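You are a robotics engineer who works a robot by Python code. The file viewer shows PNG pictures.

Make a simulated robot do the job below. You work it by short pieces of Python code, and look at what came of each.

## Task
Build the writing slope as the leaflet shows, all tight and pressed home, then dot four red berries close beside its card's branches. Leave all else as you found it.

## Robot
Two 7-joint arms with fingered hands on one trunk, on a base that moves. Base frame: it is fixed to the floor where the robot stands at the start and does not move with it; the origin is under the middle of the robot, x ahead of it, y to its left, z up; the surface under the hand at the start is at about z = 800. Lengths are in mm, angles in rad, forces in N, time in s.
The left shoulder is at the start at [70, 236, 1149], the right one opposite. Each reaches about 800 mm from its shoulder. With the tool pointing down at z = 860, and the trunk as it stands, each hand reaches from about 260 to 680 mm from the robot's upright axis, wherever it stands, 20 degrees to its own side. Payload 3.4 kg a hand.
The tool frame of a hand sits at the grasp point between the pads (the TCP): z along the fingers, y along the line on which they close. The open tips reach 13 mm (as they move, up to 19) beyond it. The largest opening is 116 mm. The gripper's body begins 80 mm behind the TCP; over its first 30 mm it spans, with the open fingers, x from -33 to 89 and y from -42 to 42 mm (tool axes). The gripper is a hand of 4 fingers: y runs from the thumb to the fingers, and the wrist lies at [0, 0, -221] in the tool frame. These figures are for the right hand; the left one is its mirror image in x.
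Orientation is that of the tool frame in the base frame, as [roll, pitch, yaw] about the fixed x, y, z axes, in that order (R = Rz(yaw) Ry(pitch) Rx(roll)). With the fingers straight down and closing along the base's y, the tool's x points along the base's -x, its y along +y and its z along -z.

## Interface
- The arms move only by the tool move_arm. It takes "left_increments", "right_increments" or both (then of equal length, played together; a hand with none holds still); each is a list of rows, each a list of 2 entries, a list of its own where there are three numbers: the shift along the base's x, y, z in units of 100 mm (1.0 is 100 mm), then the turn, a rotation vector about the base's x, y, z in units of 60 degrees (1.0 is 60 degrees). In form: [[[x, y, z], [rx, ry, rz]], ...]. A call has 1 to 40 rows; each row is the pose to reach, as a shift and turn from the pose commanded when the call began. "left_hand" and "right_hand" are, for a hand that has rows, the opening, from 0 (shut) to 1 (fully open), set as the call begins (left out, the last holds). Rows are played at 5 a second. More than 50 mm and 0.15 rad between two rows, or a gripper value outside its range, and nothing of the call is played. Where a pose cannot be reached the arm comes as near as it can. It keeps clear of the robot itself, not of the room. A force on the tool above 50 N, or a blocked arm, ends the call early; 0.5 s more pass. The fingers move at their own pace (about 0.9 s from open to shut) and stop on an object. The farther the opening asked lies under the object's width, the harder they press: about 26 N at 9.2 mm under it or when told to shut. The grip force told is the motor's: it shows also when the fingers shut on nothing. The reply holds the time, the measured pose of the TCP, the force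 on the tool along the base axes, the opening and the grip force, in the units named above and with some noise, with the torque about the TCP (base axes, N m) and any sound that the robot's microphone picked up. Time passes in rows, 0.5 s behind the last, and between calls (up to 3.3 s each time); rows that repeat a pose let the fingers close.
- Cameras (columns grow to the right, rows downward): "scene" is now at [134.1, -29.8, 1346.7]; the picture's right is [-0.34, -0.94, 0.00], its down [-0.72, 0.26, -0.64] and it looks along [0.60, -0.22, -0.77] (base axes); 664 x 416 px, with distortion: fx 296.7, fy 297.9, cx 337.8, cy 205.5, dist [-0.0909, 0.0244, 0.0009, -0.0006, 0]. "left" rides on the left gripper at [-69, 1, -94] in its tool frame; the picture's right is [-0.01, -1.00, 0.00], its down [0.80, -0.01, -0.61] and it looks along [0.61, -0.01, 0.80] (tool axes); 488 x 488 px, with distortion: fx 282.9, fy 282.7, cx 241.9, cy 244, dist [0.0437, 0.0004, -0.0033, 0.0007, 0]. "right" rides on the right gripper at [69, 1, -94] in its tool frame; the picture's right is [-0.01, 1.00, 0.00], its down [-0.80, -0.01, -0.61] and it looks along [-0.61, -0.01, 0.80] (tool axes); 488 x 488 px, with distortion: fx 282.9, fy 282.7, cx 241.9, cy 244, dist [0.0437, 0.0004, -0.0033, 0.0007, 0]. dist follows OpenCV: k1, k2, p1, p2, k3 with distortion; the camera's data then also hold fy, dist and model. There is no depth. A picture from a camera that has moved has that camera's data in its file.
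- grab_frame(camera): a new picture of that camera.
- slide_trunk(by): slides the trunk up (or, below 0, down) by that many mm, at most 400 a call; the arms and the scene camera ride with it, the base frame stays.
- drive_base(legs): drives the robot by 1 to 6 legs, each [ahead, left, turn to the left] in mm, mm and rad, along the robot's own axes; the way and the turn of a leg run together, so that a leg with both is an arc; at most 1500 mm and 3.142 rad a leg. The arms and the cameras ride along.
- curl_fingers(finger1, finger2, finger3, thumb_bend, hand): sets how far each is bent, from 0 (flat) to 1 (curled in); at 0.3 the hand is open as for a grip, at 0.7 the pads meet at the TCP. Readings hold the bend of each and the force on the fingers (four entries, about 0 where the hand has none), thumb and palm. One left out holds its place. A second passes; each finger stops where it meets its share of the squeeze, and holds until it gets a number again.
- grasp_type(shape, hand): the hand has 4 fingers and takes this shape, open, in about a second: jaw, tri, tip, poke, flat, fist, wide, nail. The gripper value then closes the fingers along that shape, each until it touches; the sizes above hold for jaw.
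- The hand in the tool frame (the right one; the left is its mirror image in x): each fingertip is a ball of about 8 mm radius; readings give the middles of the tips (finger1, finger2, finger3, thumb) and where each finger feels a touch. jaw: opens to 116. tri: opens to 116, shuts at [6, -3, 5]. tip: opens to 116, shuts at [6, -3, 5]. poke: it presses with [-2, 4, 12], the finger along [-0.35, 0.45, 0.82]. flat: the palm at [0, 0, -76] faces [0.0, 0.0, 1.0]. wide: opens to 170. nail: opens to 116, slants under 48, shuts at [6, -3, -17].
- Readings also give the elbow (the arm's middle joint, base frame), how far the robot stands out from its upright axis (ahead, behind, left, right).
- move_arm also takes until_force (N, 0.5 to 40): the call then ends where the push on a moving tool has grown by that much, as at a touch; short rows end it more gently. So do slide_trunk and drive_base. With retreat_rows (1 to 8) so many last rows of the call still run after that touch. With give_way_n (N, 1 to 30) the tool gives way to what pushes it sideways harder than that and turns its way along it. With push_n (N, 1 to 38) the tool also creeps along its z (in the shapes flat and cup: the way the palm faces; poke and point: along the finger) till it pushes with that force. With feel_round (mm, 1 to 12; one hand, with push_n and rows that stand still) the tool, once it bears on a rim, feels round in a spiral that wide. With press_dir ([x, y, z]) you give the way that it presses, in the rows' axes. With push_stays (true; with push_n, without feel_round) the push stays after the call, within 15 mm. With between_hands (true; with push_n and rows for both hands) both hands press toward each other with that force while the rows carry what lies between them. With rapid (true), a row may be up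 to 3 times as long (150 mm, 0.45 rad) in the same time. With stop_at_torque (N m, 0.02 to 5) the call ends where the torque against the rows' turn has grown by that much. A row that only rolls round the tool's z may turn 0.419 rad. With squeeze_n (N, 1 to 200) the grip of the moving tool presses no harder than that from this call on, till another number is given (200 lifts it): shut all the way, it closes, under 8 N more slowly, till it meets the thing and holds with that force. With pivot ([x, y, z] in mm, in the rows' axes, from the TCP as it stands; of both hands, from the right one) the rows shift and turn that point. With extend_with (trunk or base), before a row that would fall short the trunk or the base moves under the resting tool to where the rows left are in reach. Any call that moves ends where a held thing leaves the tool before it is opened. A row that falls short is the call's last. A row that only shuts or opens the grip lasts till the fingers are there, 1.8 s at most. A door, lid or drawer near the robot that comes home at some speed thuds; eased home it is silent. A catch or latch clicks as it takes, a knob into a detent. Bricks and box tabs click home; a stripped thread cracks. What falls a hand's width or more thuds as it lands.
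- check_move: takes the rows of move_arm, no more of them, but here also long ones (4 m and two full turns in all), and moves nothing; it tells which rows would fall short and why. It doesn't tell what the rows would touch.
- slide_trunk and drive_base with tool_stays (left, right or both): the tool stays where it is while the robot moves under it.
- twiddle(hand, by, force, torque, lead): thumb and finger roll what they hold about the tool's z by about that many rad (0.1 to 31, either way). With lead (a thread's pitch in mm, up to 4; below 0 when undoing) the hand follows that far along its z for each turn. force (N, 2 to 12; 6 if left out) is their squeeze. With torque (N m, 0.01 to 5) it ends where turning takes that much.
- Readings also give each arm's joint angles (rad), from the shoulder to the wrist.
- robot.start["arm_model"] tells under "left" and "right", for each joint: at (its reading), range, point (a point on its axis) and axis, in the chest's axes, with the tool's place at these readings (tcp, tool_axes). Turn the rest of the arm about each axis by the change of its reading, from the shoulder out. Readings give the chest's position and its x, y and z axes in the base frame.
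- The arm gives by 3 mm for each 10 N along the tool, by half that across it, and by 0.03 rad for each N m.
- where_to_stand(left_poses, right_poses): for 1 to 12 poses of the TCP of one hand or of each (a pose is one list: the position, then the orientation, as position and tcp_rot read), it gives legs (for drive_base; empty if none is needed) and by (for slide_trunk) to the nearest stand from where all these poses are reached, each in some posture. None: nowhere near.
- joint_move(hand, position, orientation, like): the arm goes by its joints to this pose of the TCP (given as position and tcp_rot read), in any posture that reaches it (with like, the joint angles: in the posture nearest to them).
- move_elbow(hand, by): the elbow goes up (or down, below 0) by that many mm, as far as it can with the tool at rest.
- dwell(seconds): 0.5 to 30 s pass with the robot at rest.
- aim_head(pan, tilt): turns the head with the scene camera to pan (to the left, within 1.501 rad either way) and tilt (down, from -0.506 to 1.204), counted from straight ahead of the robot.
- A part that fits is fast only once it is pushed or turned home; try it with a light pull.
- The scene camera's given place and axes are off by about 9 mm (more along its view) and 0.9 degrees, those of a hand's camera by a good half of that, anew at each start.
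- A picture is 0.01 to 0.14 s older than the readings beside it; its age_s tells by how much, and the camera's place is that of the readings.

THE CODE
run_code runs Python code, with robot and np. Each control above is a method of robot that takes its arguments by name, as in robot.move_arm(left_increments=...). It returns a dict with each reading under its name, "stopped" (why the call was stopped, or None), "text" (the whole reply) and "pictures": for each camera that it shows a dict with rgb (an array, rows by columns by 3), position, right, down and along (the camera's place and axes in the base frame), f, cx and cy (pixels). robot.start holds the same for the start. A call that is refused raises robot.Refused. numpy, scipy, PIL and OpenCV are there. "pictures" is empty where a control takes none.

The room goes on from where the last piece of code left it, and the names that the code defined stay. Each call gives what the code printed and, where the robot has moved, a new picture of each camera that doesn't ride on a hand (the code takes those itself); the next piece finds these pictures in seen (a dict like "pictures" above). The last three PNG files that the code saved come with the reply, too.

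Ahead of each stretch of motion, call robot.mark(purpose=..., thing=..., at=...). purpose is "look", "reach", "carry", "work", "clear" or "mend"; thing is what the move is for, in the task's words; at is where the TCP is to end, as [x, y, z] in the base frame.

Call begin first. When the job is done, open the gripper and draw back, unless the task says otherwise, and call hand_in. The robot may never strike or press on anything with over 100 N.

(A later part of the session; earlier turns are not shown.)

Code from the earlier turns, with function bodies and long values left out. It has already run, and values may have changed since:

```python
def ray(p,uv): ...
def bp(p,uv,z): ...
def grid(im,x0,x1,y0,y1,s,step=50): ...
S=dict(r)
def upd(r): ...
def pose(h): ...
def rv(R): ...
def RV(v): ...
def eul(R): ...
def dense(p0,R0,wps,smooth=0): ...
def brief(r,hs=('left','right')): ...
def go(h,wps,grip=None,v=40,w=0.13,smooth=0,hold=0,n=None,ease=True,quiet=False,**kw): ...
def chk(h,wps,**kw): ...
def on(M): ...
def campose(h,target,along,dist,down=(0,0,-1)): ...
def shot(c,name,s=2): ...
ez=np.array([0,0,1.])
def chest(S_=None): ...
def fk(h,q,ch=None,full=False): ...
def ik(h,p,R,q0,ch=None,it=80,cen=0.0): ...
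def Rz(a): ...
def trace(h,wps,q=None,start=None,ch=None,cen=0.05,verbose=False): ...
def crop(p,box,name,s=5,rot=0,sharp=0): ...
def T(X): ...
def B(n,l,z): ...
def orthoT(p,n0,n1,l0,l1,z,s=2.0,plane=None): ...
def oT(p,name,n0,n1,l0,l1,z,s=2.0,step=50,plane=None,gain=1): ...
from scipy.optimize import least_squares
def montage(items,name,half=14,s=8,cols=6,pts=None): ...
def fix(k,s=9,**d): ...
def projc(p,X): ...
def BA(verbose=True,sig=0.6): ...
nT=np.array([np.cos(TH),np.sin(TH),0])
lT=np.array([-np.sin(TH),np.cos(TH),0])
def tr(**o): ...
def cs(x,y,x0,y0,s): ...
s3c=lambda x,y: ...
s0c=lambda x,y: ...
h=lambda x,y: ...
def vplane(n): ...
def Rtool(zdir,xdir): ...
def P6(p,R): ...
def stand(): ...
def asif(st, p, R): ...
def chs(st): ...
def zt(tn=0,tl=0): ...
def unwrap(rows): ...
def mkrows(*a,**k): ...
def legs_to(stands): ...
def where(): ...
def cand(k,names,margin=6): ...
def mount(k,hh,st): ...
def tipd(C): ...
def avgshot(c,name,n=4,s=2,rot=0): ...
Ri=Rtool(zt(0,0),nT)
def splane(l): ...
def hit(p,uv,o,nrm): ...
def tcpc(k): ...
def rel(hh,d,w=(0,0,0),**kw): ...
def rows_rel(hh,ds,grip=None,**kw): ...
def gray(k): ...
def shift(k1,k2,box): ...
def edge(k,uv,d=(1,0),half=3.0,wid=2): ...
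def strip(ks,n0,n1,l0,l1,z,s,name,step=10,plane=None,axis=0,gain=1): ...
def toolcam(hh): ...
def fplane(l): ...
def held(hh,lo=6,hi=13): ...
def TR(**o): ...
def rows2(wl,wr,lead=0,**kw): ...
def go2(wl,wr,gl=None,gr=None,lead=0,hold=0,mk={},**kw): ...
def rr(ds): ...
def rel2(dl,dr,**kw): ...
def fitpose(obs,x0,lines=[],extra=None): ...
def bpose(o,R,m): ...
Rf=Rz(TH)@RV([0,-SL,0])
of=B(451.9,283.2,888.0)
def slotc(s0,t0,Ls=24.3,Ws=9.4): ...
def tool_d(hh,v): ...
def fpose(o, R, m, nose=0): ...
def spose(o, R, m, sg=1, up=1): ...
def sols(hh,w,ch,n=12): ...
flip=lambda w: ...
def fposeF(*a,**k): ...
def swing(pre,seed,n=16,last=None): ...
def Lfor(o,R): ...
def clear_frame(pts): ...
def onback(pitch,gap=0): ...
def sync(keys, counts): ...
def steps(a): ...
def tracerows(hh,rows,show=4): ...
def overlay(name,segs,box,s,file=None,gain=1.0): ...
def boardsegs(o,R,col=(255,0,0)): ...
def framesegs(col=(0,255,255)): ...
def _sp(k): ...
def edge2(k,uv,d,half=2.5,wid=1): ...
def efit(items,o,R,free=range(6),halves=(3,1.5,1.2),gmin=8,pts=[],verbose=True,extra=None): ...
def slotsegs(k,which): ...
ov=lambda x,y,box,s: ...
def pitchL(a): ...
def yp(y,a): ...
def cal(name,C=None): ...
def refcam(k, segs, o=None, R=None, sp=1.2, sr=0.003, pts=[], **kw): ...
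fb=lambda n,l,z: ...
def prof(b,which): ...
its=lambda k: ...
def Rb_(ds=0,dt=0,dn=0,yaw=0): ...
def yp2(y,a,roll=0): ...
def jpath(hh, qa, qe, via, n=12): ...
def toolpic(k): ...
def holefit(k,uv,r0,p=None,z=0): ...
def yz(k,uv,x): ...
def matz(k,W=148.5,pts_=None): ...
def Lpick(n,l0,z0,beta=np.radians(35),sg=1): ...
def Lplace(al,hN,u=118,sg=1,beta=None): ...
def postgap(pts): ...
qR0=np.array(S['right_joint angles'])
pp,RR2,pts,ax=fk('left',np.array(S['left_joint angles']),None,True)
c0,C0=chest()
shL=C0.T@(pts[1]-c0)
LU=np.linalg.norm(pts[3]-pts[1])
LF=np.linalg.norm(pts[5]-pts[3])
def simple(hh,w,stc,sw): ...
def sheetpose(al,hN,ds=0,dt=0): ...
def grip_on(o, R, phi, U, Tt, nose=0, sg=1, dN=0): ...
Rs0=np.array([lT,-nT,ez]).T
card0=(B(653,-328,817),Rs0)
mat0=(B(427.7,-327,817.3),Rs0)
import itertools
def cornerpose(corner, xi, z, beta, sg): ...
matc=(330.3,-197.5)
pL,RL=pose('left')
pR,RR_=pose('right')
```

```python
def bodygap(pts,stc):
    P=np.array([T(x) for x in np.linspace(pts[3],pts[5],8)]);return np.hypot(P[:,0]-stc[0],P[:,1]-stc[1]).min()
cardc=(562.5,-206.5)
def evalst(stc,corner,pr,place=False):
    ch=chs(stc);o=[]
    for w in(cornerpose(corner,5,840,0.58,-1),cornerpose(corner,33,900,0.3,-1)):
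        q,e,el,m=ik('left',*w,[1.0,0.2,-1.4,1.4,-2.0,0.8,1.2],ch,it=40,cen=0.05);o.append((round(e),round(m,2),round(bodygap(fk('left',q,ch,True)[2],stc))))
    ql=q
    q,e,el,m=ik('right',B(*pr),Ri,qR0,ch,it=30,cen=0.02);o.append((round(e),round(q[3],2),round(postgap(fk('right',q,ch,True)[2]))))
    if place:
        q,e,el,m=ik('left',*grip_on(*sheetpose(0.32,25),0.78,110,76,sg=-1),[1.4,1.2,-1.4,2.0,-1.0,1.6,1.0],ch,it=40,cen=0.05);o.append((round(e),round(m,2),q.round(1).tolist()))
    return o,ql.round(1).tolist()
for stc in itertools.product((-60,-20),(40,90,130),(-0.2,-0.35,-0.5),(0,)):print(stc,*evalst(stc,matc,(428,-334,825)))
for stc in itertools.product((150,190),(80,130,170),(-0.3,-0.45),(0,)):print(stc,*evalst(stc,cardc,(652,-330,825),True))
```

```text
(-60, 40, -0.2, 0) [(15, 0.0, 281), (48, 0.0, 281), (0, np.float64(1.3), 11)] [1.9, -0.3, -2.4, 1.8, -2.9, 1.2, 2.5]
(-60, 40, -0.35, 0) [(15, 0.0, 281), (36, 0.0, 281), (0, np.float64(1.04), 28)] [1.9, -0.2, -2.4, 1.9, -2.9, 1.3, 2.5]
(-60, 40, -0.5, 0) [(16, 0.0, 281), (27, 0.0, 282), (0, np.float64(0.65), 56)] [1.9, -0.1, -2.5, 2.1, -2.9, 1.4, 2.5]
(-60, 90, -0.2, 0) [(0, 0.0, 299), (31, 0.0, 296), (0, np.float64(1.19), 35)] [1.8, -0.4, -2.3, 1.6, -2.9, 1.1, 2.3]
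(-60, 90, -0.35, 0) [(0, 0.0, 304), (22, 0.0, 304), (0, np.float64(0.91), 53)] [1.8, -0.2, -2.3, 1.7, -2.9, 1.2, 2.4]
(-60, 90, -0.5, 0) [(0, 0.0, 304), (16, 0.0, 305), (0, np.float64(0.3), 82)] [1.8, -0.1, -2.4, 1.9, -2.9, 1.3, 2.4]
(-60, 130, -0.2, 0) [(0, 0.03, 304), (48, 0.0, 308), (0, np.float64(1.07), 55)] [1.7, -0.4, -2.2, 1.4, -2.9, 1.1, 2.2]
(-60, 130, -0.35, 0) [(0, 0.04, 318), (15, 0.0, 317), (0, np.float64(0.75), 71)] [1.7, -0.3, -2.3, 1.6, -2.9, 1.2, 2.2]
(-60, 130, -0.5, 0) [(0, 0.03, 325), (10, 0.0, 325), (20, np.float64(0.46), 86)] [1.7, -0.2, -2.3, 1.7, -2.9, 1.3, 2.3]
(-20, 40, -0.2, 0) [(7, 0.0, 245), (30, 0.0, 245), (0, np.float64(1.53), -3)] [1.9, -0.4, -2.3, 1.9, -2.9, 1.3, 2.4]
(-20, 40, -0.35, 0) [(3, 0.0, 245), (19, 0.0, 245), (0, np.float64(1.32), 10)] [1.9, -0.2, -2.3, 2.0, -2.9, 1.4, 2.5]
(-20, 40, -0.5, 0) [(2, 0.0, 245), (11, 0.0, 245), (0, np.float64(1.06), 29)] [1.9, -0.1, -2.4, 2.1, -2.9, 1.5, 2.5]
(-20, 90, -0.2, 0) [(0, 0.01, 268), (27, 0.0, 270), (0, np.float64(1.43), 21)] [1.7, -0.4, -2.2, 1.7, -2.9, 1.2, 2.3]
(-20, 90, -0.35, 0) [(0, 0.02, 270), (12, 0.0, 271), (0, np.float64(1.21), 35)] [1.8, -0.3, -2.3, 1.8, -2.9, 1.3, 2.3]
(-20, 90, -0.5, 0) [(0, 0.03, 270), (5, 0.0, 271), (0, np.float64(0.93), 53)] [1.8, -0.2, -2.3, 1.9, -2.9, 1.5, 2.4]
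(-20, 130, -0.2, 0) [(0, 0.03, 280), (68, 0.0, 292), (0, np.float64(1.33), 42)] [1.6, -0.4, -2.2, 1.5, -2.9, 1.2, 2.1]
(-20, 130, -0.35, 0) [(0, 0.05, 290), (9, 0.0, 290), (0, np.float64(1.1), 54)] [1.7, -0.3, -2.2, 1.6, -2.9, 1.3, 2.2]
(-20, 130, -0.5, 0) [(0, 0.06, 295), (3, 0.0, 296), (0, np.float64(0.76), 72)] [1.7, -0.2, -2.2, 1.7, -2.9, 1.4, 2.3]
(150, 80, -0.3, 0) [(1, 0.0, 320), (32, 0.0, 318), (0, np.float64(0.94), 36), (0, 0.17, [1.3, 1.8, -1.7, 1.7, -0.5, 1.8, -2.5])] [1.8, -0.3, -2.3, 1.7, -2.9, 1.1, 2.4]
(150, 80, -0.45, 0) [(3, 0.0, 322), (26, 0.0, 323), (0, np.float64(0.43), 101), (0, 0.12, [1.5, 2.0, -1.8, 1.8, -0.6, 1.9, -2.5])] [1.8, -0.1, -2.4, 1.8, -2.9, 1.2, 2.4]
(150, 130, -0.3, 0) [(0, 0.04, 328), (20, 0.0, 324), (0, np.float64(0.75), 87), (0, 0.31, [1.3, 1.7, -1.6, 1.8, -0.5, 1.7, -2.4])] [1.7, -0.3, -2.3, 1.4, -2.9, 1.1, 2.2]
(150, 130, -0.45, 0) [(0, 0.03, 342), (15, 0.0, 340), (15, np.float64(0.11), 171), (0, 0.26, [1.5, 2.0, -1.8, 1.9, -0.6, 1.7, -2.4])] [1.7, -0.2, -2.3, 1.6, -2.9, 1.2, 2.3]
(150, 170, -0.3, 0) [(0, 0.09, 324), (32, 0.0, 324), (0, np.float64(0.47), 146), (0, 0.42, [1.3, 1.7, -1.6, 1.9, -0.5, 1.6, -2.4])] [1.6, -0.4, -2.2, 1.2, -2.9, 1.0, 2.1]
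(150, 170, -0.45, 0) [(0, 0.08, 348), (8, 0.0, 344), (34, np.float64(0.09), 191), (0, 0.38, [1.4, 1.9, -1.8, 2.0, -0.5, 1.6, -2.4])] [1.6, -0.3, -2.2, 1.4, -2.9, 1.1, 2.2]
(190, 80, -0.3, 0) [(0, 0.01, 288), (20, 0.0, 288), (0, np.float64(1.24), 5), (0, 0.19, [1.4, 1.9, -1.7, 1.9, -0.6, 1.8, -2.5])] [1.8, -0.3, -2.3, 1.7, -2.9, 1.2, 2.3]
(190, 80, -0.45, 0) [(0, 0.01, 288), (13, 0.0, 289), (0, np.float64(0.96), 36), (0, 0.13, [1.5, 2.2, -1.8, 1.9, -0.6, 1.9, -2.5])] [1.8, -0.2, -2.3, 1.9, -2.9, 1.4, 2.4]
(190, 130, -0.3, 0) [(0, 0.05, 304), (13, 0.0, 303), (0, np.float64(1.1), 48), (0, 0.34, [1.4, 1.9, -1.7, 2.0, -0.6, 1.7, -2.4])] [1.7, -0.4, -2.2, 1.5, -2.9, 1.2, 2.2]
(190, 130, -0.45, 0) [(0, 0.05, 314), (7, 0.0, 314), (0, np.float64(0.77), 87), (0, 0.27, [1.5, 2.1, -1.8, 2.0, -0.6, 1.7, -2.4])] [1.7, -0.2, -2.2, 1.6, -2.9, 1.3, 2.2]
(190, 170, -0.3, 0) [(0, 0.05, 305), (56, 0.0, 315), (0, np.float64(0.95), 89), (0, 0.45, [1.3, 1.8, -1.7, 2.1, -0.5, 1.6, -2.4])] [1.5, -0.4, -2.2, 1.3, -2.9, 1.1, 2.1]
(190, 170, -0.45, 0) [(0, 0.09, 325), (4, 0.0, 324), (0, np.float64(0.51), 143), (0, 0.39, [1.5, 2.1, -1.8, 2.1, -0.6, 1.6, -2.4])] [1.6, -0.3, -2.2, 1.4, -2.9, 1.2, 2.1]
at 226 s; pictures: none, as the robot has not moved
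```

```python
def pinch(sheet,phi,U,Tt,zp,beta,sg=-1):
    # U,Tt: the pinch point on the sheet (from the middle of its holes), zp its height; TCP lies 5 mm behind it
    p,R=grip_on(*sheet,phi,U,Tt,beta,sg);p=p.copy();p[2]=zp;return p-5*R[:,2],R
def evalst(stc,sheet,U,Tt,pr,phi,place=False,sg=-1):
    ch=chs(stc);o=[]
    for w in(pinch(sheet,phi,U+25,Tt+9,840,0.6,sg),pinch(sheet,phi,U,Tt,925,0.55,sg)):
        q,e,el,m=ik('left',*w,[1.0,0.2,-1.4,1.4,-1.8,0.8,1.0 if sg<0 else -2],ch,it=40,cen=0.04);o.append((round(e),round(m,2),round(bodygap(fk('left',q,ch,True)[2],stc))))
    ql=q
    q,e,el,m=ik('right',B(*pr),Ri,qR0,ch,it=30,cen=0.02);o.append((round(e),round(float(q[3]),2),round(postgap(fk('right',q,ch,True)[2]))))
    if place:
        q,e,el,m=ik('left',*grip_on(*sheetpose(0.36,25),phi,115,Tt,sg=sg),[1.4,1.2,-1.4,2.0,-1.0,1.6,-1.0],ch,it=40,cen=0.05);o.append((round(e),round(m,2),q.round(1).tolist()))
    return o,ql.round(1).tolist()
for stc in itertools.product((-30,30),(70,120),(-0.15,-0.3),(0,)):print(stc,*evalst(stc,mat0,114,20,(428,-334,825),0.33))
for stc in itertools.product((160,195),(90,130,170),(-0.3,-0.4),(0,60)):print(stc,*evalst(stc,card0,106,-5,(652,-330,825),0.33,True))
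```

```text
(-30, 70, -0.15, 0) [(0, 0.3, 359), (0, 0.42, 370), (0, 1.48, 11)] [1.2, 0.2, -1.6, 1.6, -2.4, 0.6, 0.7]
(-30, 70, -0.3, 0) [(0, 0.17, 368), (0, 0.31, 380), (0, 1.28, 23)] [1.2, 0.4, -1.5, 1.8, -2.6, 0.7, 0.8]
(-30, 120, -0.15, 0) [(0, 0.32, 353), (0, 0.38, 365), (0, 1.36, 36)] [1.3, -0.0, -1.6, 1.4, -2.4, 0.6, 0.7]
(-30, 120, -0.3, 0) [(0, 0.19, 370), (0, 0.33, 382), (0, 1.15, 49)] [1.3, 0.2, -1.6, 1.6, -2.5, 0.7, 0.8]
(30, 70, -0.15, 0) [(0, 0.09, 314), (0, 0.23, 326), (0, 1.77, -4)] [1.2, 0.2, -1.6, 1.8, -2.6, 0.8, 0.9]
(30, 70, -0.3, 0) [(7, 0.0, 318), (0, 0.15, 331), (0, 1.6, 5)] [1.2, 0.3, -1.6, 2.0, -2.7, 0.9, 1.0]
(30, 120, -0.15, 0) [(0, 0.11, 318), (0, 0.26, 332), (0, 1.66, 22)] [1.3, -0.0, -1.6, 1.6, -2.6, 0.7, 0.9]
(30, 120, -0.3, 0) [(0, 0.01, 328), (0, 0.17, 342), (0, 1.49, 30)] [1.3, 0.2, -1.6, 1.8, -2.7, 0.8, 1.0]
(160, 90, -0.3, 0) [(0, 0.42, 404), (0, 0.54, 414), (0, 1.0, 35), (0, 0.16, [1.2, 1.4, -1.4, 1.9, -0.7, 1.8, -2.1])] [1.3, 0.3, -1.5, 1.5, -2.3, 0.6, 0.5]
(160, 90, -0.3, 60) [(0, 0.37, 389), (0, 0.44, 405), (0, 0.86, 53), (0, 0.26, [1.1, 1.4, -1.4, 1.8, -0.8, 1.7, -2.3])] [1.1, 0.2, -1.5, 1.4, -2.4, 0.5, 0.5]
(160, 90, -0.4, 0) [(0, 0.32, 415), (0, 0.45, 426), (0, 0.75, 65), (0, 0.2, [1.2, 1.6, -1.4, 2.0, -0.7, 1.8, -2.2])] [1.2, 0.4, -1.5, 1.6, -2.4, 0.6, 0.6]
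(160, 90, -0.4, 60) [(0, 0.25, 402), (0, 0.33, 418), (0, 0.54, 93), (0, 0.31, [1.1, 1.6, -1.4, 1.9, -0.8, 1.7, -2.3])] [1.1, 0.4, -1.5, 1.5, -2.5, 0.5, 0.6]
(160, 130, -0.3, 0) [(0, 0.46, 395), (0, 0.51, 404), (0, 0.86, 75), (0, 0.24, [1.2, 1.4, -1.4, 1.9, -0.7, 1.8, -2.0])] [1.3, 0.1, -1.5, 1.3, -2.3, 0.5, 0.5]
(160, 130, -0.3, 60) [(0, 0.42, 375), (0, 0.47, 391), (0, 0.69, 97), (0, 0.32, [1.1, 1.3, -1.4, 1.9, -0.8, 1.7, -2.2])] [1.2, 0.1, -1.5, 1.2, -2.4, 0.5, 0.5]
(160, 130, -0.4, 0) [(0, 0.34, 410), (0, 0.48, 421), (0, 0.53, 115), (0, 0.27, [1.2, 1.5, -1.4, 2.0, -0.7, 1.7, -2.1])] [1.3, 0.3, -1.5, 1.5, -2.4, 0.6, 0.6]
(160, 130, -0.4, 60) [(0, 0.27, 393), (0, 0.36, 410), (6, 0.1, 174), (0, 0.37, [1.1, 1.5, -1.4, 1.9, -0.8, 1.6, -2.2])] [1.1, 0.2, -1.5, 1.4, -2.5, 0.5, 0.6]
(160, 170, -0.3, 0) [(0, 0.38, 376), (0, 0.34, 383), (0, 0.64, 124), (0, 0.3, [1.2, 1.2, -1.4, 1.9, -0.7, 1.7, -2.0])] [1.3, -0.1, -1.6, 1.1, -2.2, 0.5, 0.5]
(160, 170, -0.3, 60) [(0, 0.29, 350), (0, 0.29, 366), (0, 0.3, 170), (0, 0.38, [1.1, 1.2, -1.4, 1.9, -0.8, 1.6, -2.1])] [1.2, -0.1, -1.6, 1.0, -2.2, 0.4, 0.4]
(160, 170, -0.4, 0) [(0, 0.4, 399), (0, 0.51, 408), (11, 0.06, 196), (0, 0.34, [1.2, 1.4, -1.4, 2.0, -0.7, 1.7, -2.0])] [1.3, 0.1, -1.5, 1.3, -2.3, 0.5, 0.6]
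(160, 170, -0.4, 60) [(0, 0.34, 377), (0, 0.44, 395), (27, 0.04, 200), (0, 0.42, [1.1, 1.4, -1.4, 2.0, -0.8, 1.6, -2.1])] [1.2, 0.1, -1.5, 1.1, -2.4, 0.5, 0.6]
(195, 90, -0.3, 0) [(0, 0.27, 386), (0, 0.4, 398), (0, 1.25, 10), (0, 0.22, [1.2, 1.6, -1.4, 2.1, -0.7, 1.8, -2.1])] [1.3, 0.3, -1.5, 1.6, -2.5, 0.6, 0.7]
(195, 90, -0.3, 60) [(0, 0.19, 373), (0, 0.28, 389), (0, 1.14, 22), (0, 0.33, [1.1, 1.5, -1.4, 2.0, -0.8, 1.7, -2.2])] [1.1, 0.2, -1.5, 1.5, -2.6, 0.6, 0.7]
(195, 90, -0.4, 0) [(0, 0.18, 394), (0, 0.33, 406), (0, 1.07, 28), (0, 0.25, [1.2, 1.7, -1.4, 2.1, -0.7, 1.8, -2.2])] [1.2, 0.4, -1.5, 1.7, -2.5, 0.7, 0.8]
(195, 90, -0.4, 60) [(0, 0.09, 383), (0, 0.19, 399), (0, 0.95, 44), (0, 0.37, [1.1, 1.7, -1.5, 2.1, -0.8, 1.6, -2.3])] [1.1, 0.4, -1.5, 1.6, -2.7, 0.6, 0.7]
(195, 130, -0.3, 0) [(0, 0.29, 382), (0, 0.43, 393), (0, 1.14, 44), (0, 0.3, [1.2, 1.4, -1.4, 2.1, -0.7, 1.7, -2.0])] [1.3, 0.1, -1.6, 1.4, -2.4, 0.6, 0.7]
(195, 130, -0.3, 60) [(0, 0.21, 365), (0, 0.31, 382), (0, 1.02, 58), (0, 0.39, [1.1, 1.4, -1.4, 2.0, -0.8, 1.6, -2.1])] [1.1, 0.1, -1.5, 1.3, -2.5, 0.5, 0.7]
(195, 130, -0.4, 0) [(0, 0.2, 394), (0, 0.35, 406), (0, 0.94, 66), (0, 0.33, [1.2, 1.6, -1.4, 2.2, -0.7, 1.7, -2.1])] [1.3, 0.3, -1.5, 1.6, -2.5, 0.7, 0.8]
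(195, 130, -0.4, 60) [(0, 0.11, 379), (0, 0.22, 397), (0, 0.8, 85), (0, 0.42, [1.1, 1.6, -1.4, 2.1, -0.8, 1.6, -2.2])] [1.1, 0.2, -1.5, 1.5, -2.6, 0.6, 0.8]
(195, 170, -0.3, 0) [(0, 0.35, 372), (0, 0.36, 382), (0, 0.99, 85), (0, 0.37, [1.2, 1.3, -1.4, 2.1, -0.7, 1.6, -1.9])] [1.3, -0.0, -1.6, 1.2, -2.4, 0.6, 0.7]
(195, 170, -0.3, 60) [(0, 0.29, 350), (0, 0.33, 367), (0, 0.85, 102), (0, 0.45, [1.1, 1.3, -1.4, 2.0, -0.8, 1.6, -2.0])] [1.2, -0.1, -1.6, 1.1, -2.5, 0.5, 0.6]
(195, 170, -0.4, 0) [(0, 0.25, 390), (0, 0.4, 401), (0, 0.76, 112), (0, 0.35, [1.2, 1.5, -1.4, 2.2, -0.7, 1.6, -2.0])] [1.3, 0.1, -1.6, 1.4, -2.5, 0.6, 0.8]
(195, 170, -0.4, 60) [(0, 0.15, 371), (0, 0.27, 389), (0, 0.55, 139), (0, 0.42, [1.1, 1.5, -1.4, 2.1, -0.8, 1.5, -2.1])] [1.2, 0.1, -1.6, 1.3, -2.6, 0.5, 0.8]
at 226 s; pictures: none, as the robot has not moved
```

```python
robot.mark(purpose="mend",thing="mat",at=[float(x) for x in B(428,-334,830)])
r=rows_rel('right',[(0,0,0),(0,0,12),(0,-8,32),(0,-25,48)],grip=0.92,squeeze_n=200)
stA=(-30,120,-0.2,0)
r=upd(robot.drive_base(legs=legs_to([stA]),tool_stays='right'));print(r['stopped']);where()
pL,RL=pose('left');pR,RR_=pose('right');print(S['left_joint angles'],S['right_joint angles'])
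PHI=0.33
e=pinch(mat0,PHI,114+48,20+16,872,0.6);wv=rv(e[1]@RL.T);print(np.linalg.norm(wv))
wl=[(B(410,100,975),RV(0.45*wv)@RL),(B(385,-90,925),RV(0.88*wv)@RL),e]
rowsL=mkrows(pL,RL,wl,smooth=15,v=40)
rowsR=mkrows(pR,RR_,[(B(428,-330,858),Ri),(B(428,-334,836),Ri)],n=len(rowsL),smooth=5)
a=dict(left_increments=rowsL,right_increments=rowsR);steps(a);print(robot.check_move(**a)['text'].split('\n')[0]);tracerows('left',rowsL,3)
avgshot('scene','s52')
```

```text
right p [484.3, -193.2, 864.0] rot [3.142, 0.001, 0.227] F [-0.1, -0.4, -0.8] M [0.0, 0.0, -0.01] open 155.5 grip 0.0 
   ff [0.1, 0.1, 0.1, 0.0, 0.0, 0.0] q [0.984, 1.48, -1.117, 1.655, -1.63, 1.445, -1.251] elb [211.7, -322.5, 1127.0]
  > right joints allow a turn about the tool's z of: [4.189, -1.745]
   T [ 428.7 -296.8  864. ] F(T) [-0.2 -0.4 -0.8] M(T) [ 0.    0.   -0.01]
None
stand [-33.5 121. ] -0.2 chest z 1143.5
left T [426.6 358.  957.8] elbow [ 217.  579. 1140.]
right T [ 426.9 -297.8  863.5] elbow [ 126. -356. 1078.]
[1.445, 1.374, -1.316, 2.072, -1.515, 1.693, 1.765] [1.15, 0.902, -1.14, 1.445, -1.836, 1.632, -1.285]
2.2403736253738584
left_increments 19 max step 38.5 0.125
right_increments 19 max step 3.0 0.001
every row is in reach
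left 2 [421. 276. 963.] elb [ 250.  558. 1139.] [ 1.5  1.2 -1.3  2.2 -1.6  1.6  1.8] 0 0.3
left 5 [415. 180. 970.] elb [ 296.  515. 1139.] [ 1.5  1.  -1.4  2.3 -1.8  1.5  1.7] 0 0.23
left 8 [408.  88. 972.] elb [ 331.  461. 1139.] [ 1.5  0.8 -1.5  2.3 -2.   1.4  1.7] 0 0.25
left 11 [399.  14. 952.] elb [ 347.  421. 1127.] [ 1.5  0.6 -1.6  2.2 -2.3  1.2  1.5] 0 0.3
left 14 [389. -60. 933.] elb [ 355.  380. 1111.] [ 1.5  0.5 -1.7  2.1 -2.5  1.   1.3] 0 0.41
left 17 [ 389. -147.  885.] elb [ 351.  320. 1076.] [ 1.3  0.2 -1.8  1.7 -2.6  0.6  1. ] 0 0.26
left 18 [ 390. -161.  875.] elb [ 348.  309. 1067.] [ 1.3  0.2 -1.8  1.7 -2.6  0.6  0.9] 0 0.26
at 231 s; pictures: scene, s52.png
```

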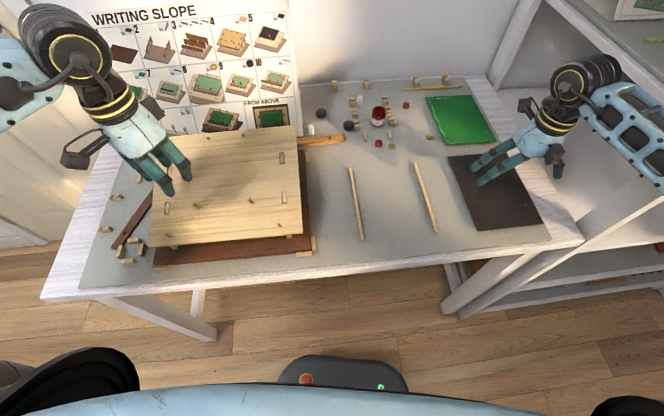

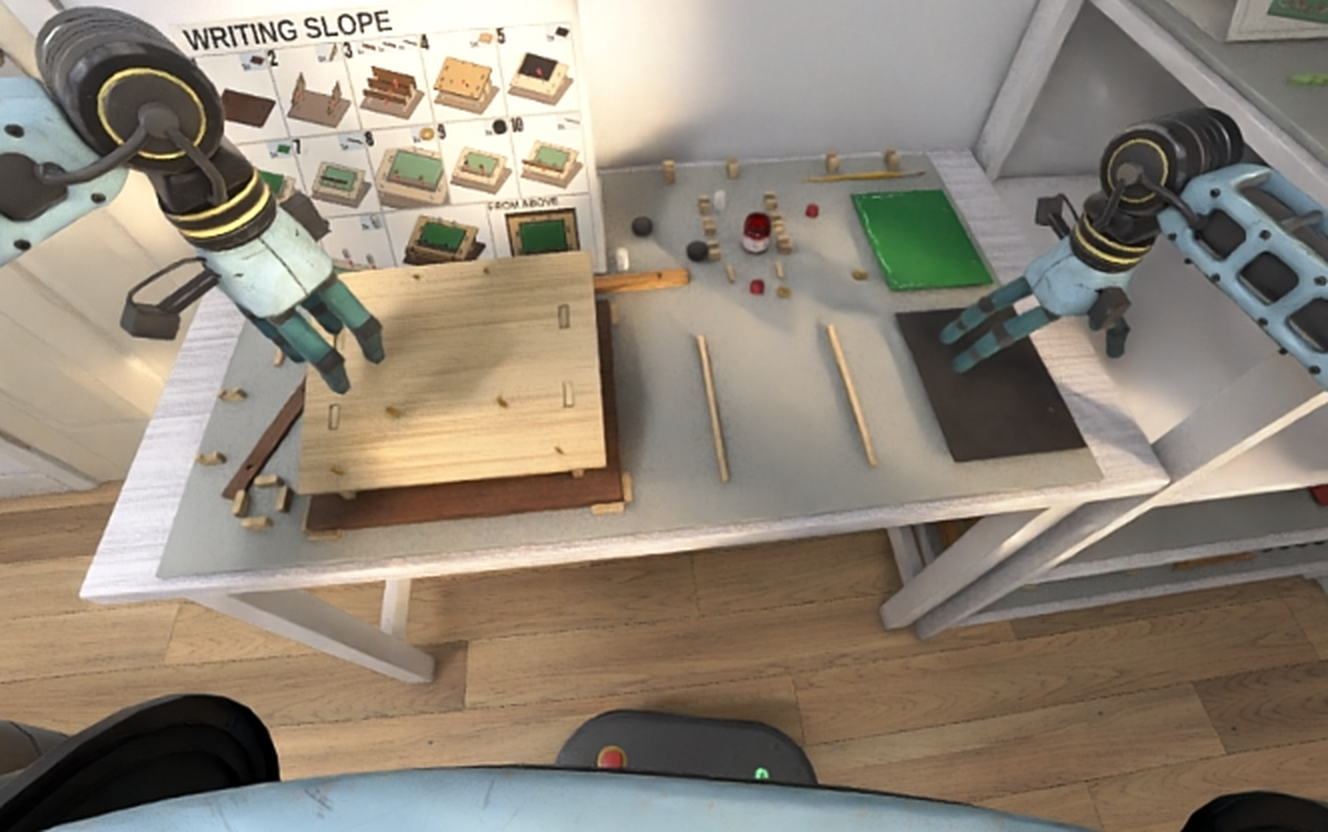

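```python
robot.mark(purpose="reach",thing="mat",at=[float(x) for x in pinch(mat0,PHI,114,20,837,0.6)[0]])
r=upd(robot.move_arm(**a,left_hand=0.25,right_hand=0.06));brief(r);where();print(S['right_fingertips'],S['left_fingertips'])
avgshot('scene','s53');avgshot('left','l42');avgshot('right','r46')
```

```text
left p [417.1, -68.7, 874.6] rot [-2.175, 0.004, -2.586] F [-0.3, 0.6, -0.4] M [0.0, -0.01, 0.02] open 28.5 grip 0.0 
   ff [0.0, 0.0, 0.1, 0.0, 0.0, 0.0] q [1.321, 0.192, -1.758, 1.672, -2.604, 0.599, 0.953] elb [272.2, 378.5, 1072.0]
right p [493.3, -229.1, 837.0] rot [-3.14, -0.003, 0.231] F [0.5, 0.5, 0.1] M [0.03, 0.0, -0.01] open 10.1 grip 0.0 
   ff [0.1, 0.0, 0.0, 0.1, 0.1, 0.0] q [1.115, 0.915, -1.148, 1.337, -1.848, 1.553, -1.407] elb [197.7, -317.1, 1074.2]
  > left joints allow a turn about the tool's z of: [4.712, -3.142]
  > right joints allow a turn about the tool's z of: [4.538, -1.571]
stand [-33.7 120.9] -0.2 chest z 1143.4
left T [ 391.1 -160.4  874.6] elbow [ 350.  308. 1072.]
right T [ 429.4 -333.8  837. ] elbow [ 122. -353. 1074.]
[[18.9, 12.7, 3.6], [-19.0, 13.3, 4.9], [-18.4, -12.6, 5.3], [18.8, -13.1, 4.5]] [[-18.3, 22.2, 4.8], [19.3, 22.0, 4.8], [19.5, -23.2, 5.2], [-19.4, -21.8, 5.6]]
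at 236 s; pictures: scene, s53.png, l42.png, r46.png
```

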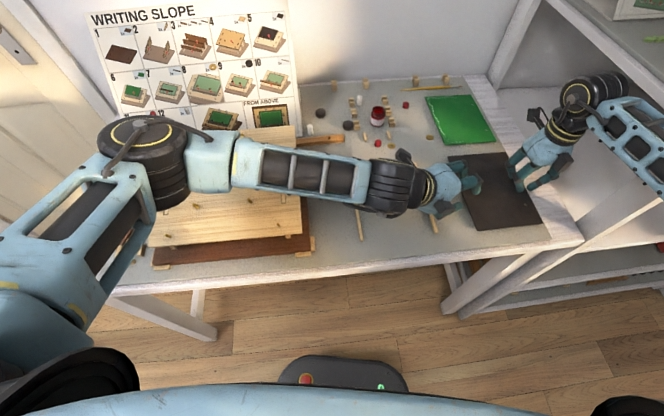

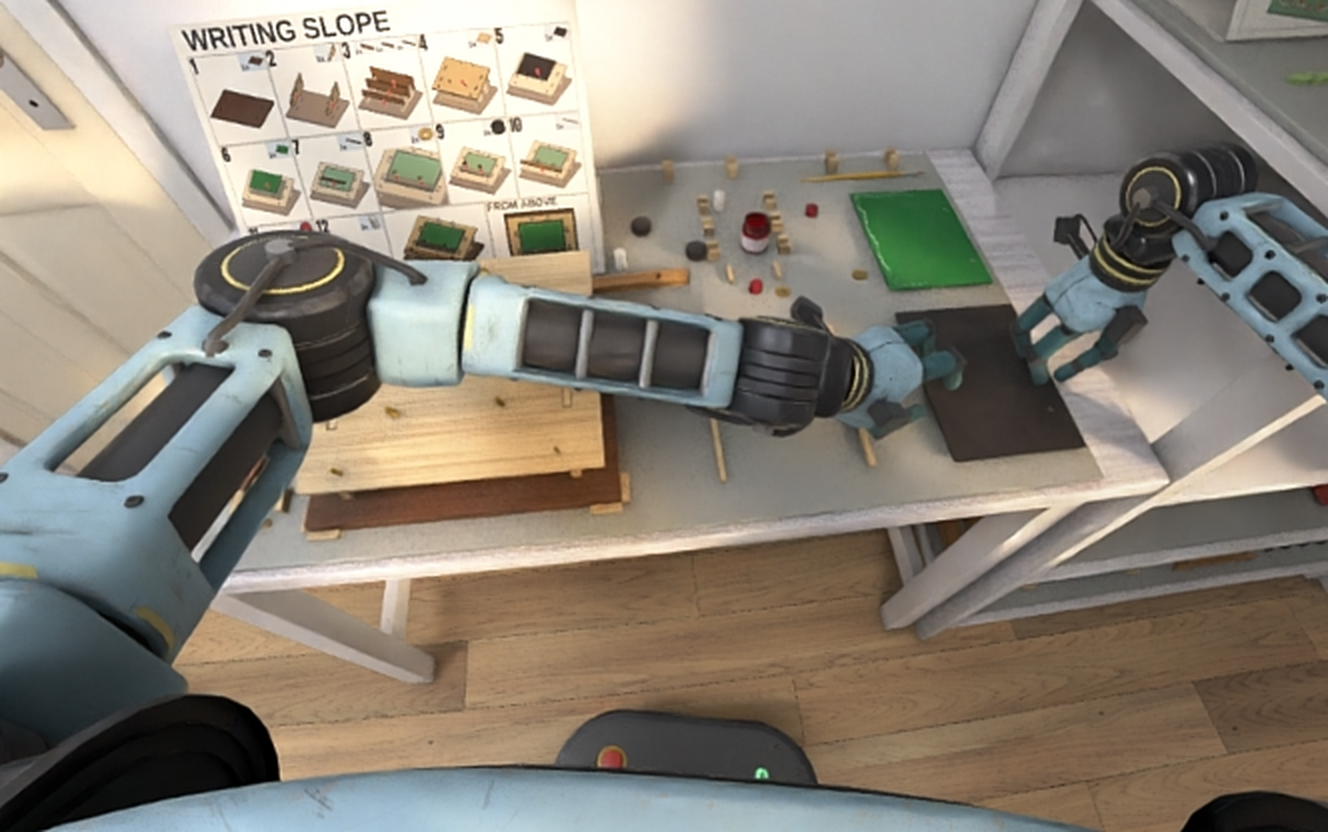

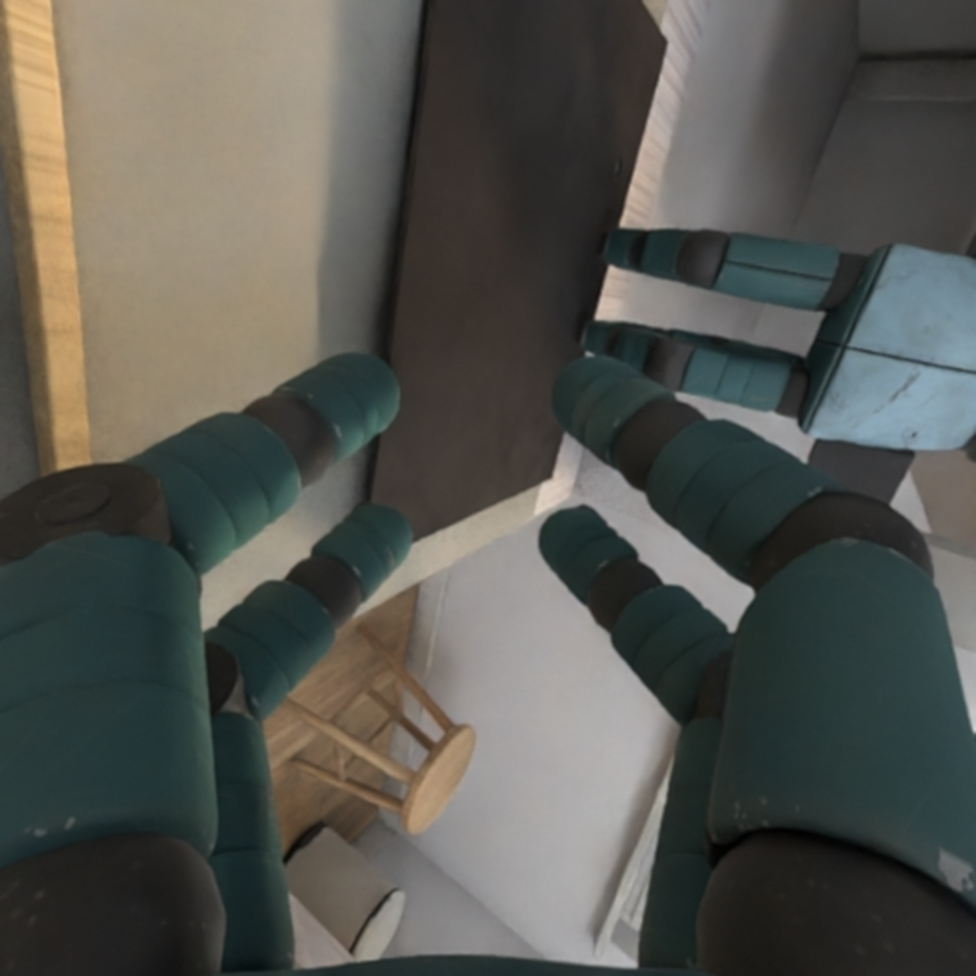

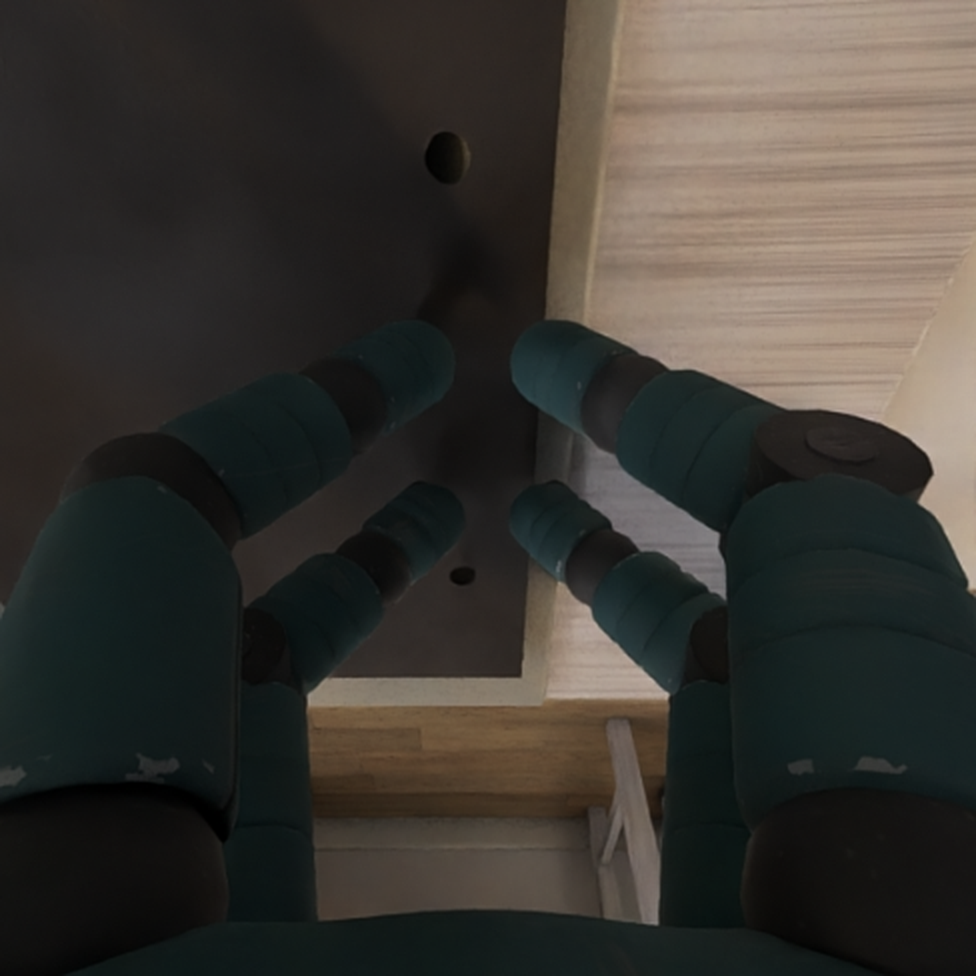

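```python
print(T(tcpc('r46')[0]).round(1))
robot.mark(purpose="work",thing="mat (tip its edge up)",at=[float(x) for x in B(428,-340,826)])
r=rows_rel('right',[(-1,-4,-2),(-1,-6,-4.5),(-1,-6,-6.5),(-1,-6,-8),(-1,-6,-9.5),(-1,-6,-10.5),(-1,-6,-11.3)],grip=0,until_force=4);print(S['right_fingertips'])
avgshot('scene','s54');avgshot('left','l43');avgshot('right','r47')
```

```text
[ 429.1 -332.4  835.4]
STOPPED: stopped in row 7 (right hand): the force on the tool changed by as much as was asked; the commanded pose now lies on the row's line, as far along as the tool got
right p [493.1, -236.4, 826.3] rot [-3.14, -0.001, 0.231] F [0.2, 0.5, 1.2] M [0.03, 0.05, 0.0] open 0.1 grip 26.2 
   ff [0.1, 0.0, 0.0, 0.0, 0.0, 0.1] q [1.103, 0.915, -1.152, 1.314, -1.85, 1.532, -1.428] elb [197.2, -319.1, 1066.6]
  > right joints allow a turn about the tool's z of: [4.538, -1.571]
  > stopped in row 7 (right hand): the force on the tool changed by as much as was asked; the commanded pose now lies on the row's line, as far along as the tool got
   T [ 427.6 -340.9  826.3] F(T) [0.3 0.4 1.2] M(T) [0.04 0.04 0.  ]
[[18.7, 5.4, 4.5], [-18.3, 5.1, 4.1], [-20.0, -4.2, 3.6], [18.8, -4.5, 2.8]]
at 239 s; pictures: scene, s54.png, l43.png, r47.png
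```

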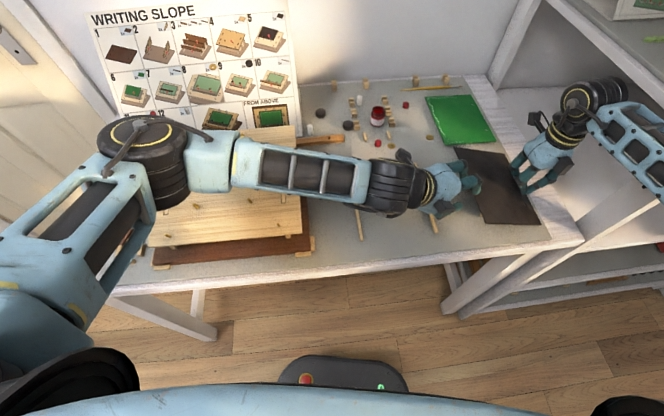

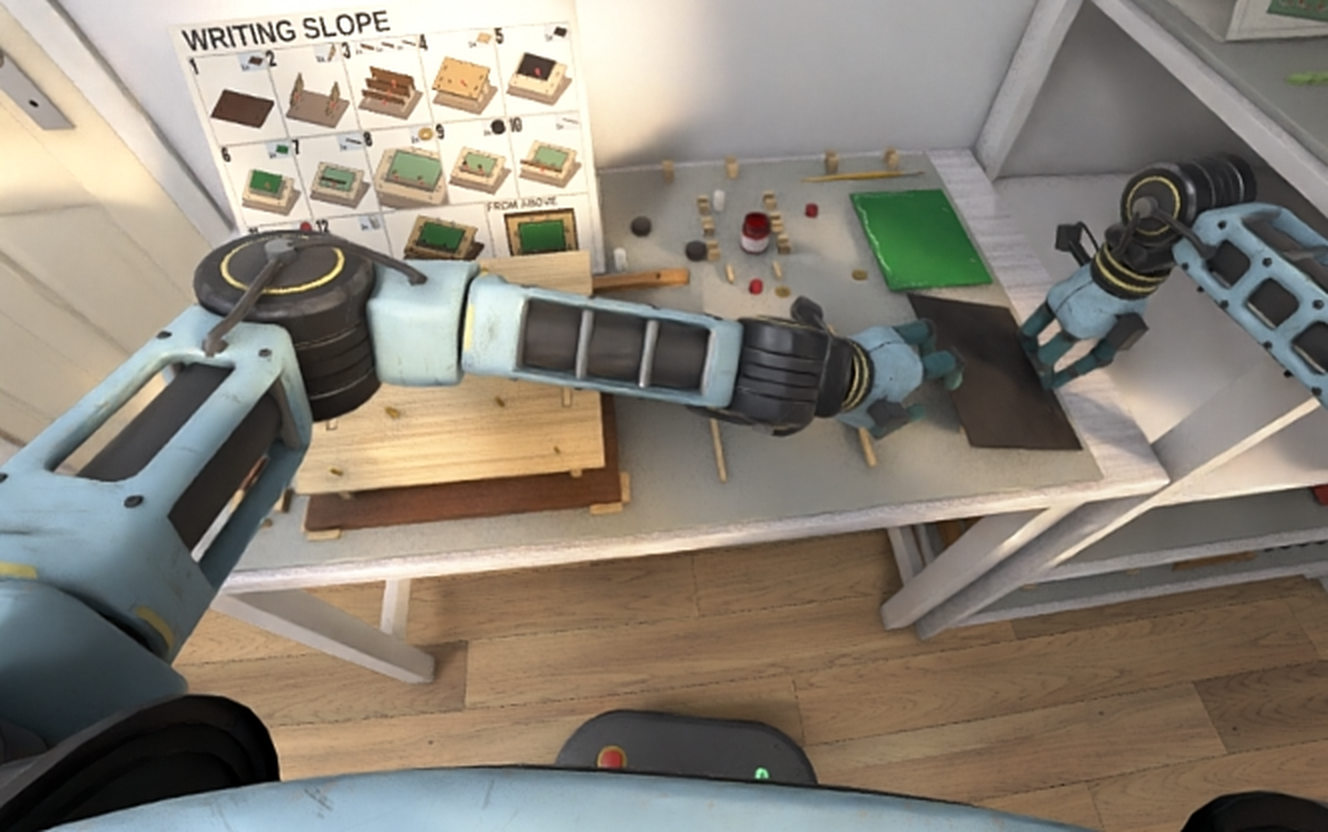

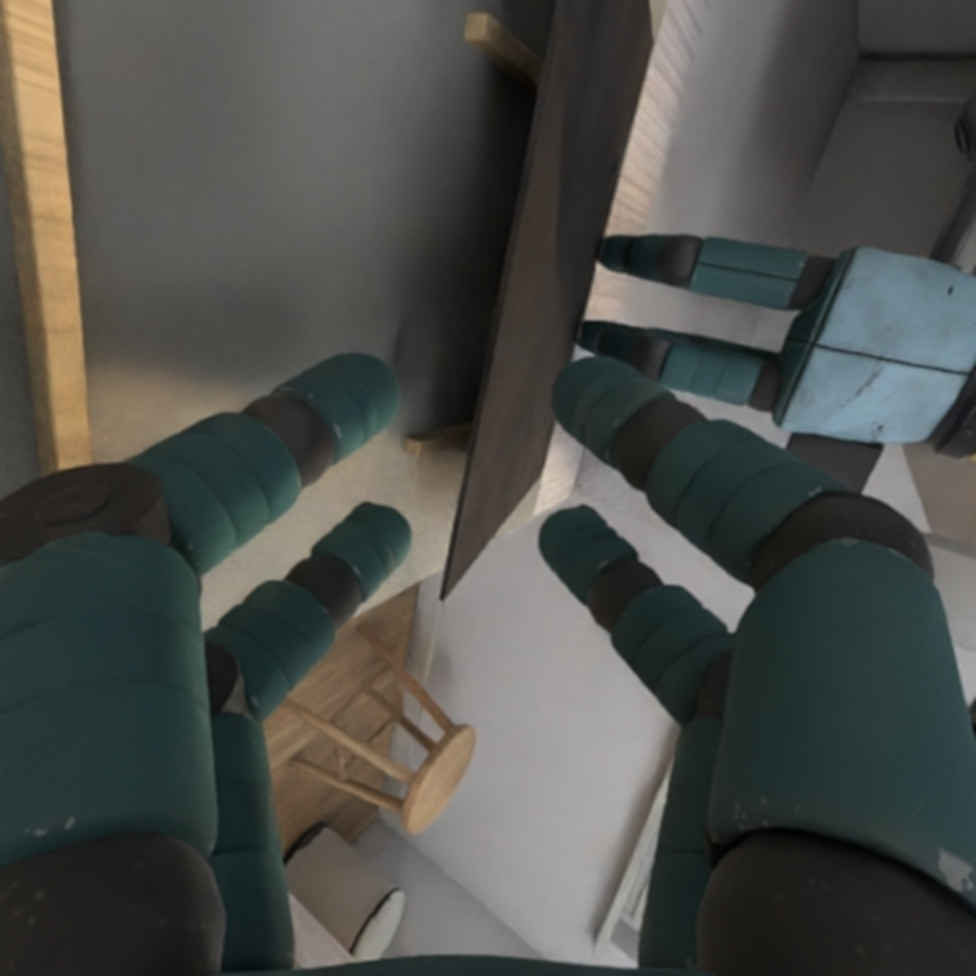

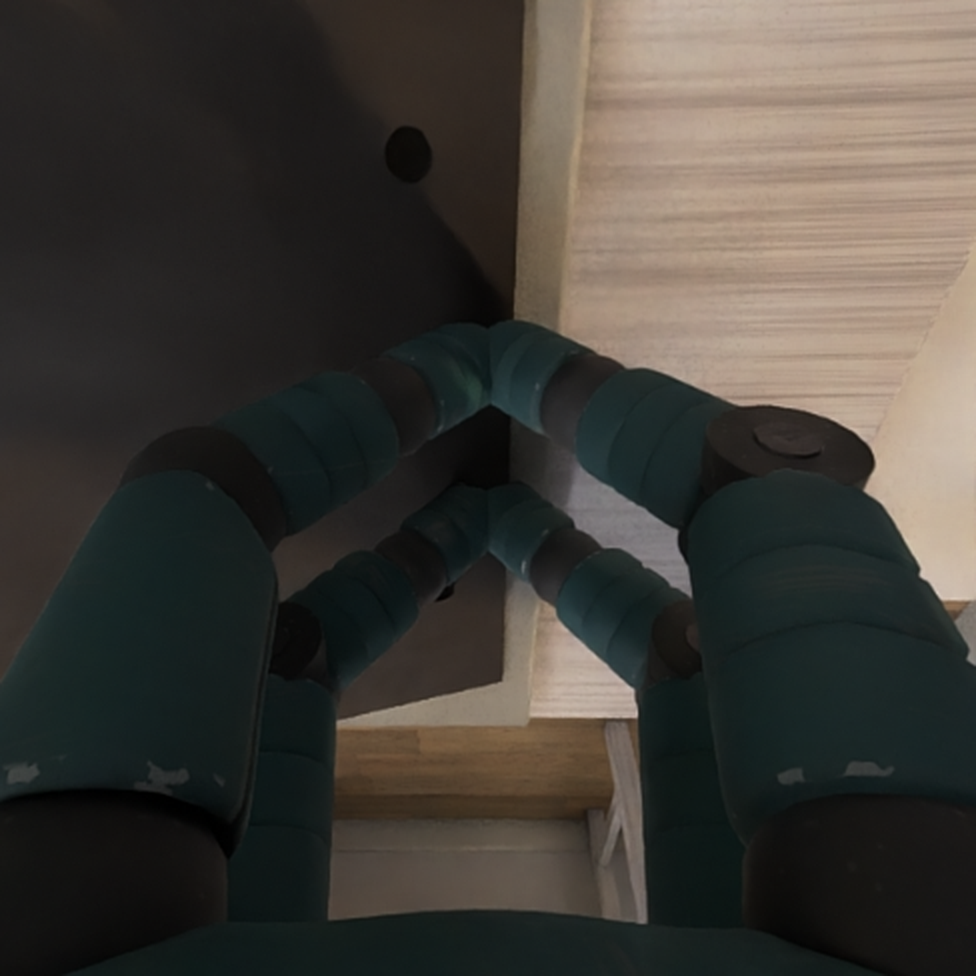

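```python
def fitsheet(obs,o,R,lines=[]):
    cams={k:cal(k) for k in {x[0] for x in obs}|{x[0] for x in lines}}
    def f(x):
        R2=R@RV(x[3:]/100);o2=o+x[:3];out=[projc(cams[k],o2+R2@np.array(m,float))[0]-uv for k,uv,m in obs]
        for k,uv,a,b in lines:
            p=cams[k];d=ray(p,uv)[0];A=o2+R2@np.array(a,float)-p['position'];Bq=o2+R2@np.array(b,float)-p['position'];nn=np.cross(A,Bq);out.append([p['f']*(d@nn)/np.linalg.norm(nn)])
        return np.concatenate(out)
    s=least_squares(f,np.zeros(6),loss='soft_l1');print('res',s.fun.round(1));return o+s.x[:3],R@RV(s.x[3:]/100)
MAT=dict(u0=-18.5,u1=130,t=97.7,th=2.0,r=4.0)
def sheetsegs(o,R,M,col=(255,0,0)):
    X=lambda L:[o+R@np.array(m,float) for m in L]
    out=[(col,X([(M['u0'],M['t'],0),(M['u1'],M['t'],0),(M['u1'],-M['t'],0),(M['u0'],-M['t'],0),(M['u0'],M['t'],0)]))]
    for b in(-50,50):out.append((col,X([(M['r']*np.cos(a),b+M['r']*np.sin(a),0) for a in np.linspace(0,2*np.pi,17)])))
    return out
om,Rm=fitsheet([('s54',h(908,294),(130,-97.7,0)),('s54',h(972,447),(130,97.7,0)),('s54',h(1081,449),(-18.5,97.7,0)),('s54',h(1006,308),(-18.5,-97.7,0)),('l43',h(444,599),(130,97.7,0)),('l43',h(651,40),(-18.5,-97.7,0)),('r47',h(408,154),(0,-50,0)),('r47',h(503,681),(-18.5,97.7,0))],mat0[0],Rs0@RV([0,-0.25,0]),[('l43',h(557,5),(130,97,0),(130,-97,0))])
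print(T(om).round(1),rv(Rs0.T@Rm).round(3),[T(om+Rm@np.array(m)).round(1) for m in[(130,97.7,0),(130,-97.7,0),(-18.5,0,0)]])
p=cal('l43');print([T(bp(p,h(*u),816)).round() for u in[(480,15),(535,55),(412,438),(470,425)]])
overlay('l43',sheetsegs(om,Rm,MAT),(150,0,400,330),3,'ov1.png',1.3);
```

```text
res [-1.1  0.2 -0.5 -1.2  1.5 -0.3  1.1 -0.  -0.2  1.3  0.   1.9 -0.1 -0.5  0.1 -0.5 -0.1]
[ 428.8 -327.4  815.7] [ 0.013 -0.254 -0.005] [array([ 331.9, -201.3,  849.6]), array([ 527.3, -201.9,  847. ]), array([ 428.6, -345.3,  811. ])]
[array([ 489., -217.,  816.]), array([ 491., -247.,  816.]), array([ 374., -216.,  816.]), array([ 374., -251.,  816.])]
at 239 s; pictures: ov1.png
```

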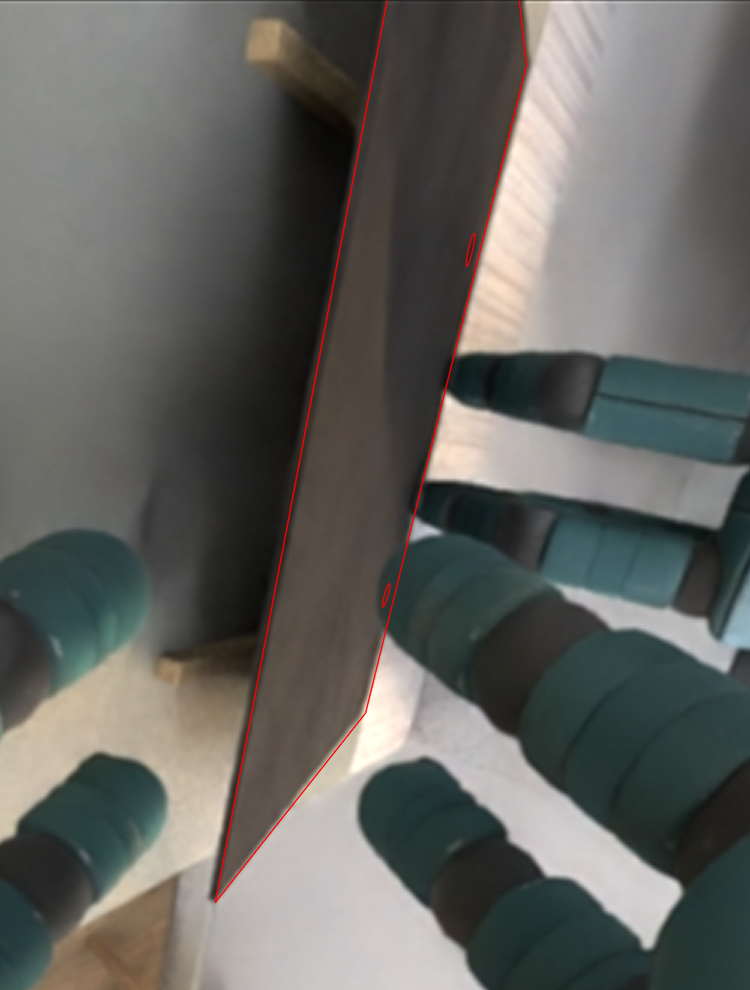

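```python
def pin(o,R,U,Tt,back=0,nose=0.3,dN=-1,phi=PHI):
    p,Q=grip_on(o,R,phi,U+back*np.cos(phi),Tt+back*np.sin(phi),nose,-1,dN);return p-5*Q[:,2],Q
pL,RL=pose('left');dL=pL-tcpc('l43')[0];print(dL)
wl=[pin(om,Rm,113,15,40,dN=1),pin(om,Rm,113,15,0)];wl=[(p+dL*0.5,R) for p,R in wl]
print([T(w[0]).round() for w in wl],T(pL).round())
robot.mark(purpose="reach",thing="mat",at=[float(x) for x in wl[-1][0]])
c=chk('left',wl,v=15,smooth=8)
if 'every row' in c['text']:
    r=go('left',wl,v=15,smooth=8,grip=0.21)
avgshot('left','l44')
overlay('l44',sheetsegs(om,Rm,MAT),(100,0,400,400),2.5,'ov1.png',1.3);
```

```text
[-0.751  0.232 -0.751]
[array([ 400., -177.,  857.]), array([ 413., -214.,  845.])] [ 391. -160.  875.]
6 rows: every row is in reach
left fingertips at the last pose, as now bent (base frame): [[464.0, -100.0, 826.0], [431.0, -119.0, 824.0], [441.0, -140.0, 861.0], [473.0, -121.0, 864.0]]
left p [450.2, -116.2, 847.9] rot [-2.116, 0.067, -2.599] F [-0.5, -1.0, 0.8] M [-0.01, 0.0, -0.02] open 23.0 grip 0.0 
   ff [0.0, 0.0, 0.1, 0.0, 0.1, 0.0] q [1.222, 0.0, -1.752, 1.344, -2.707, 0.471, 0.902] elb [263.3, 325.7, 1046.5]
  > left joints allow a turn about the tool's z of: [4.363, -2.269]
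at 240 s; pictures: scene, l44.png, ov1.png
```

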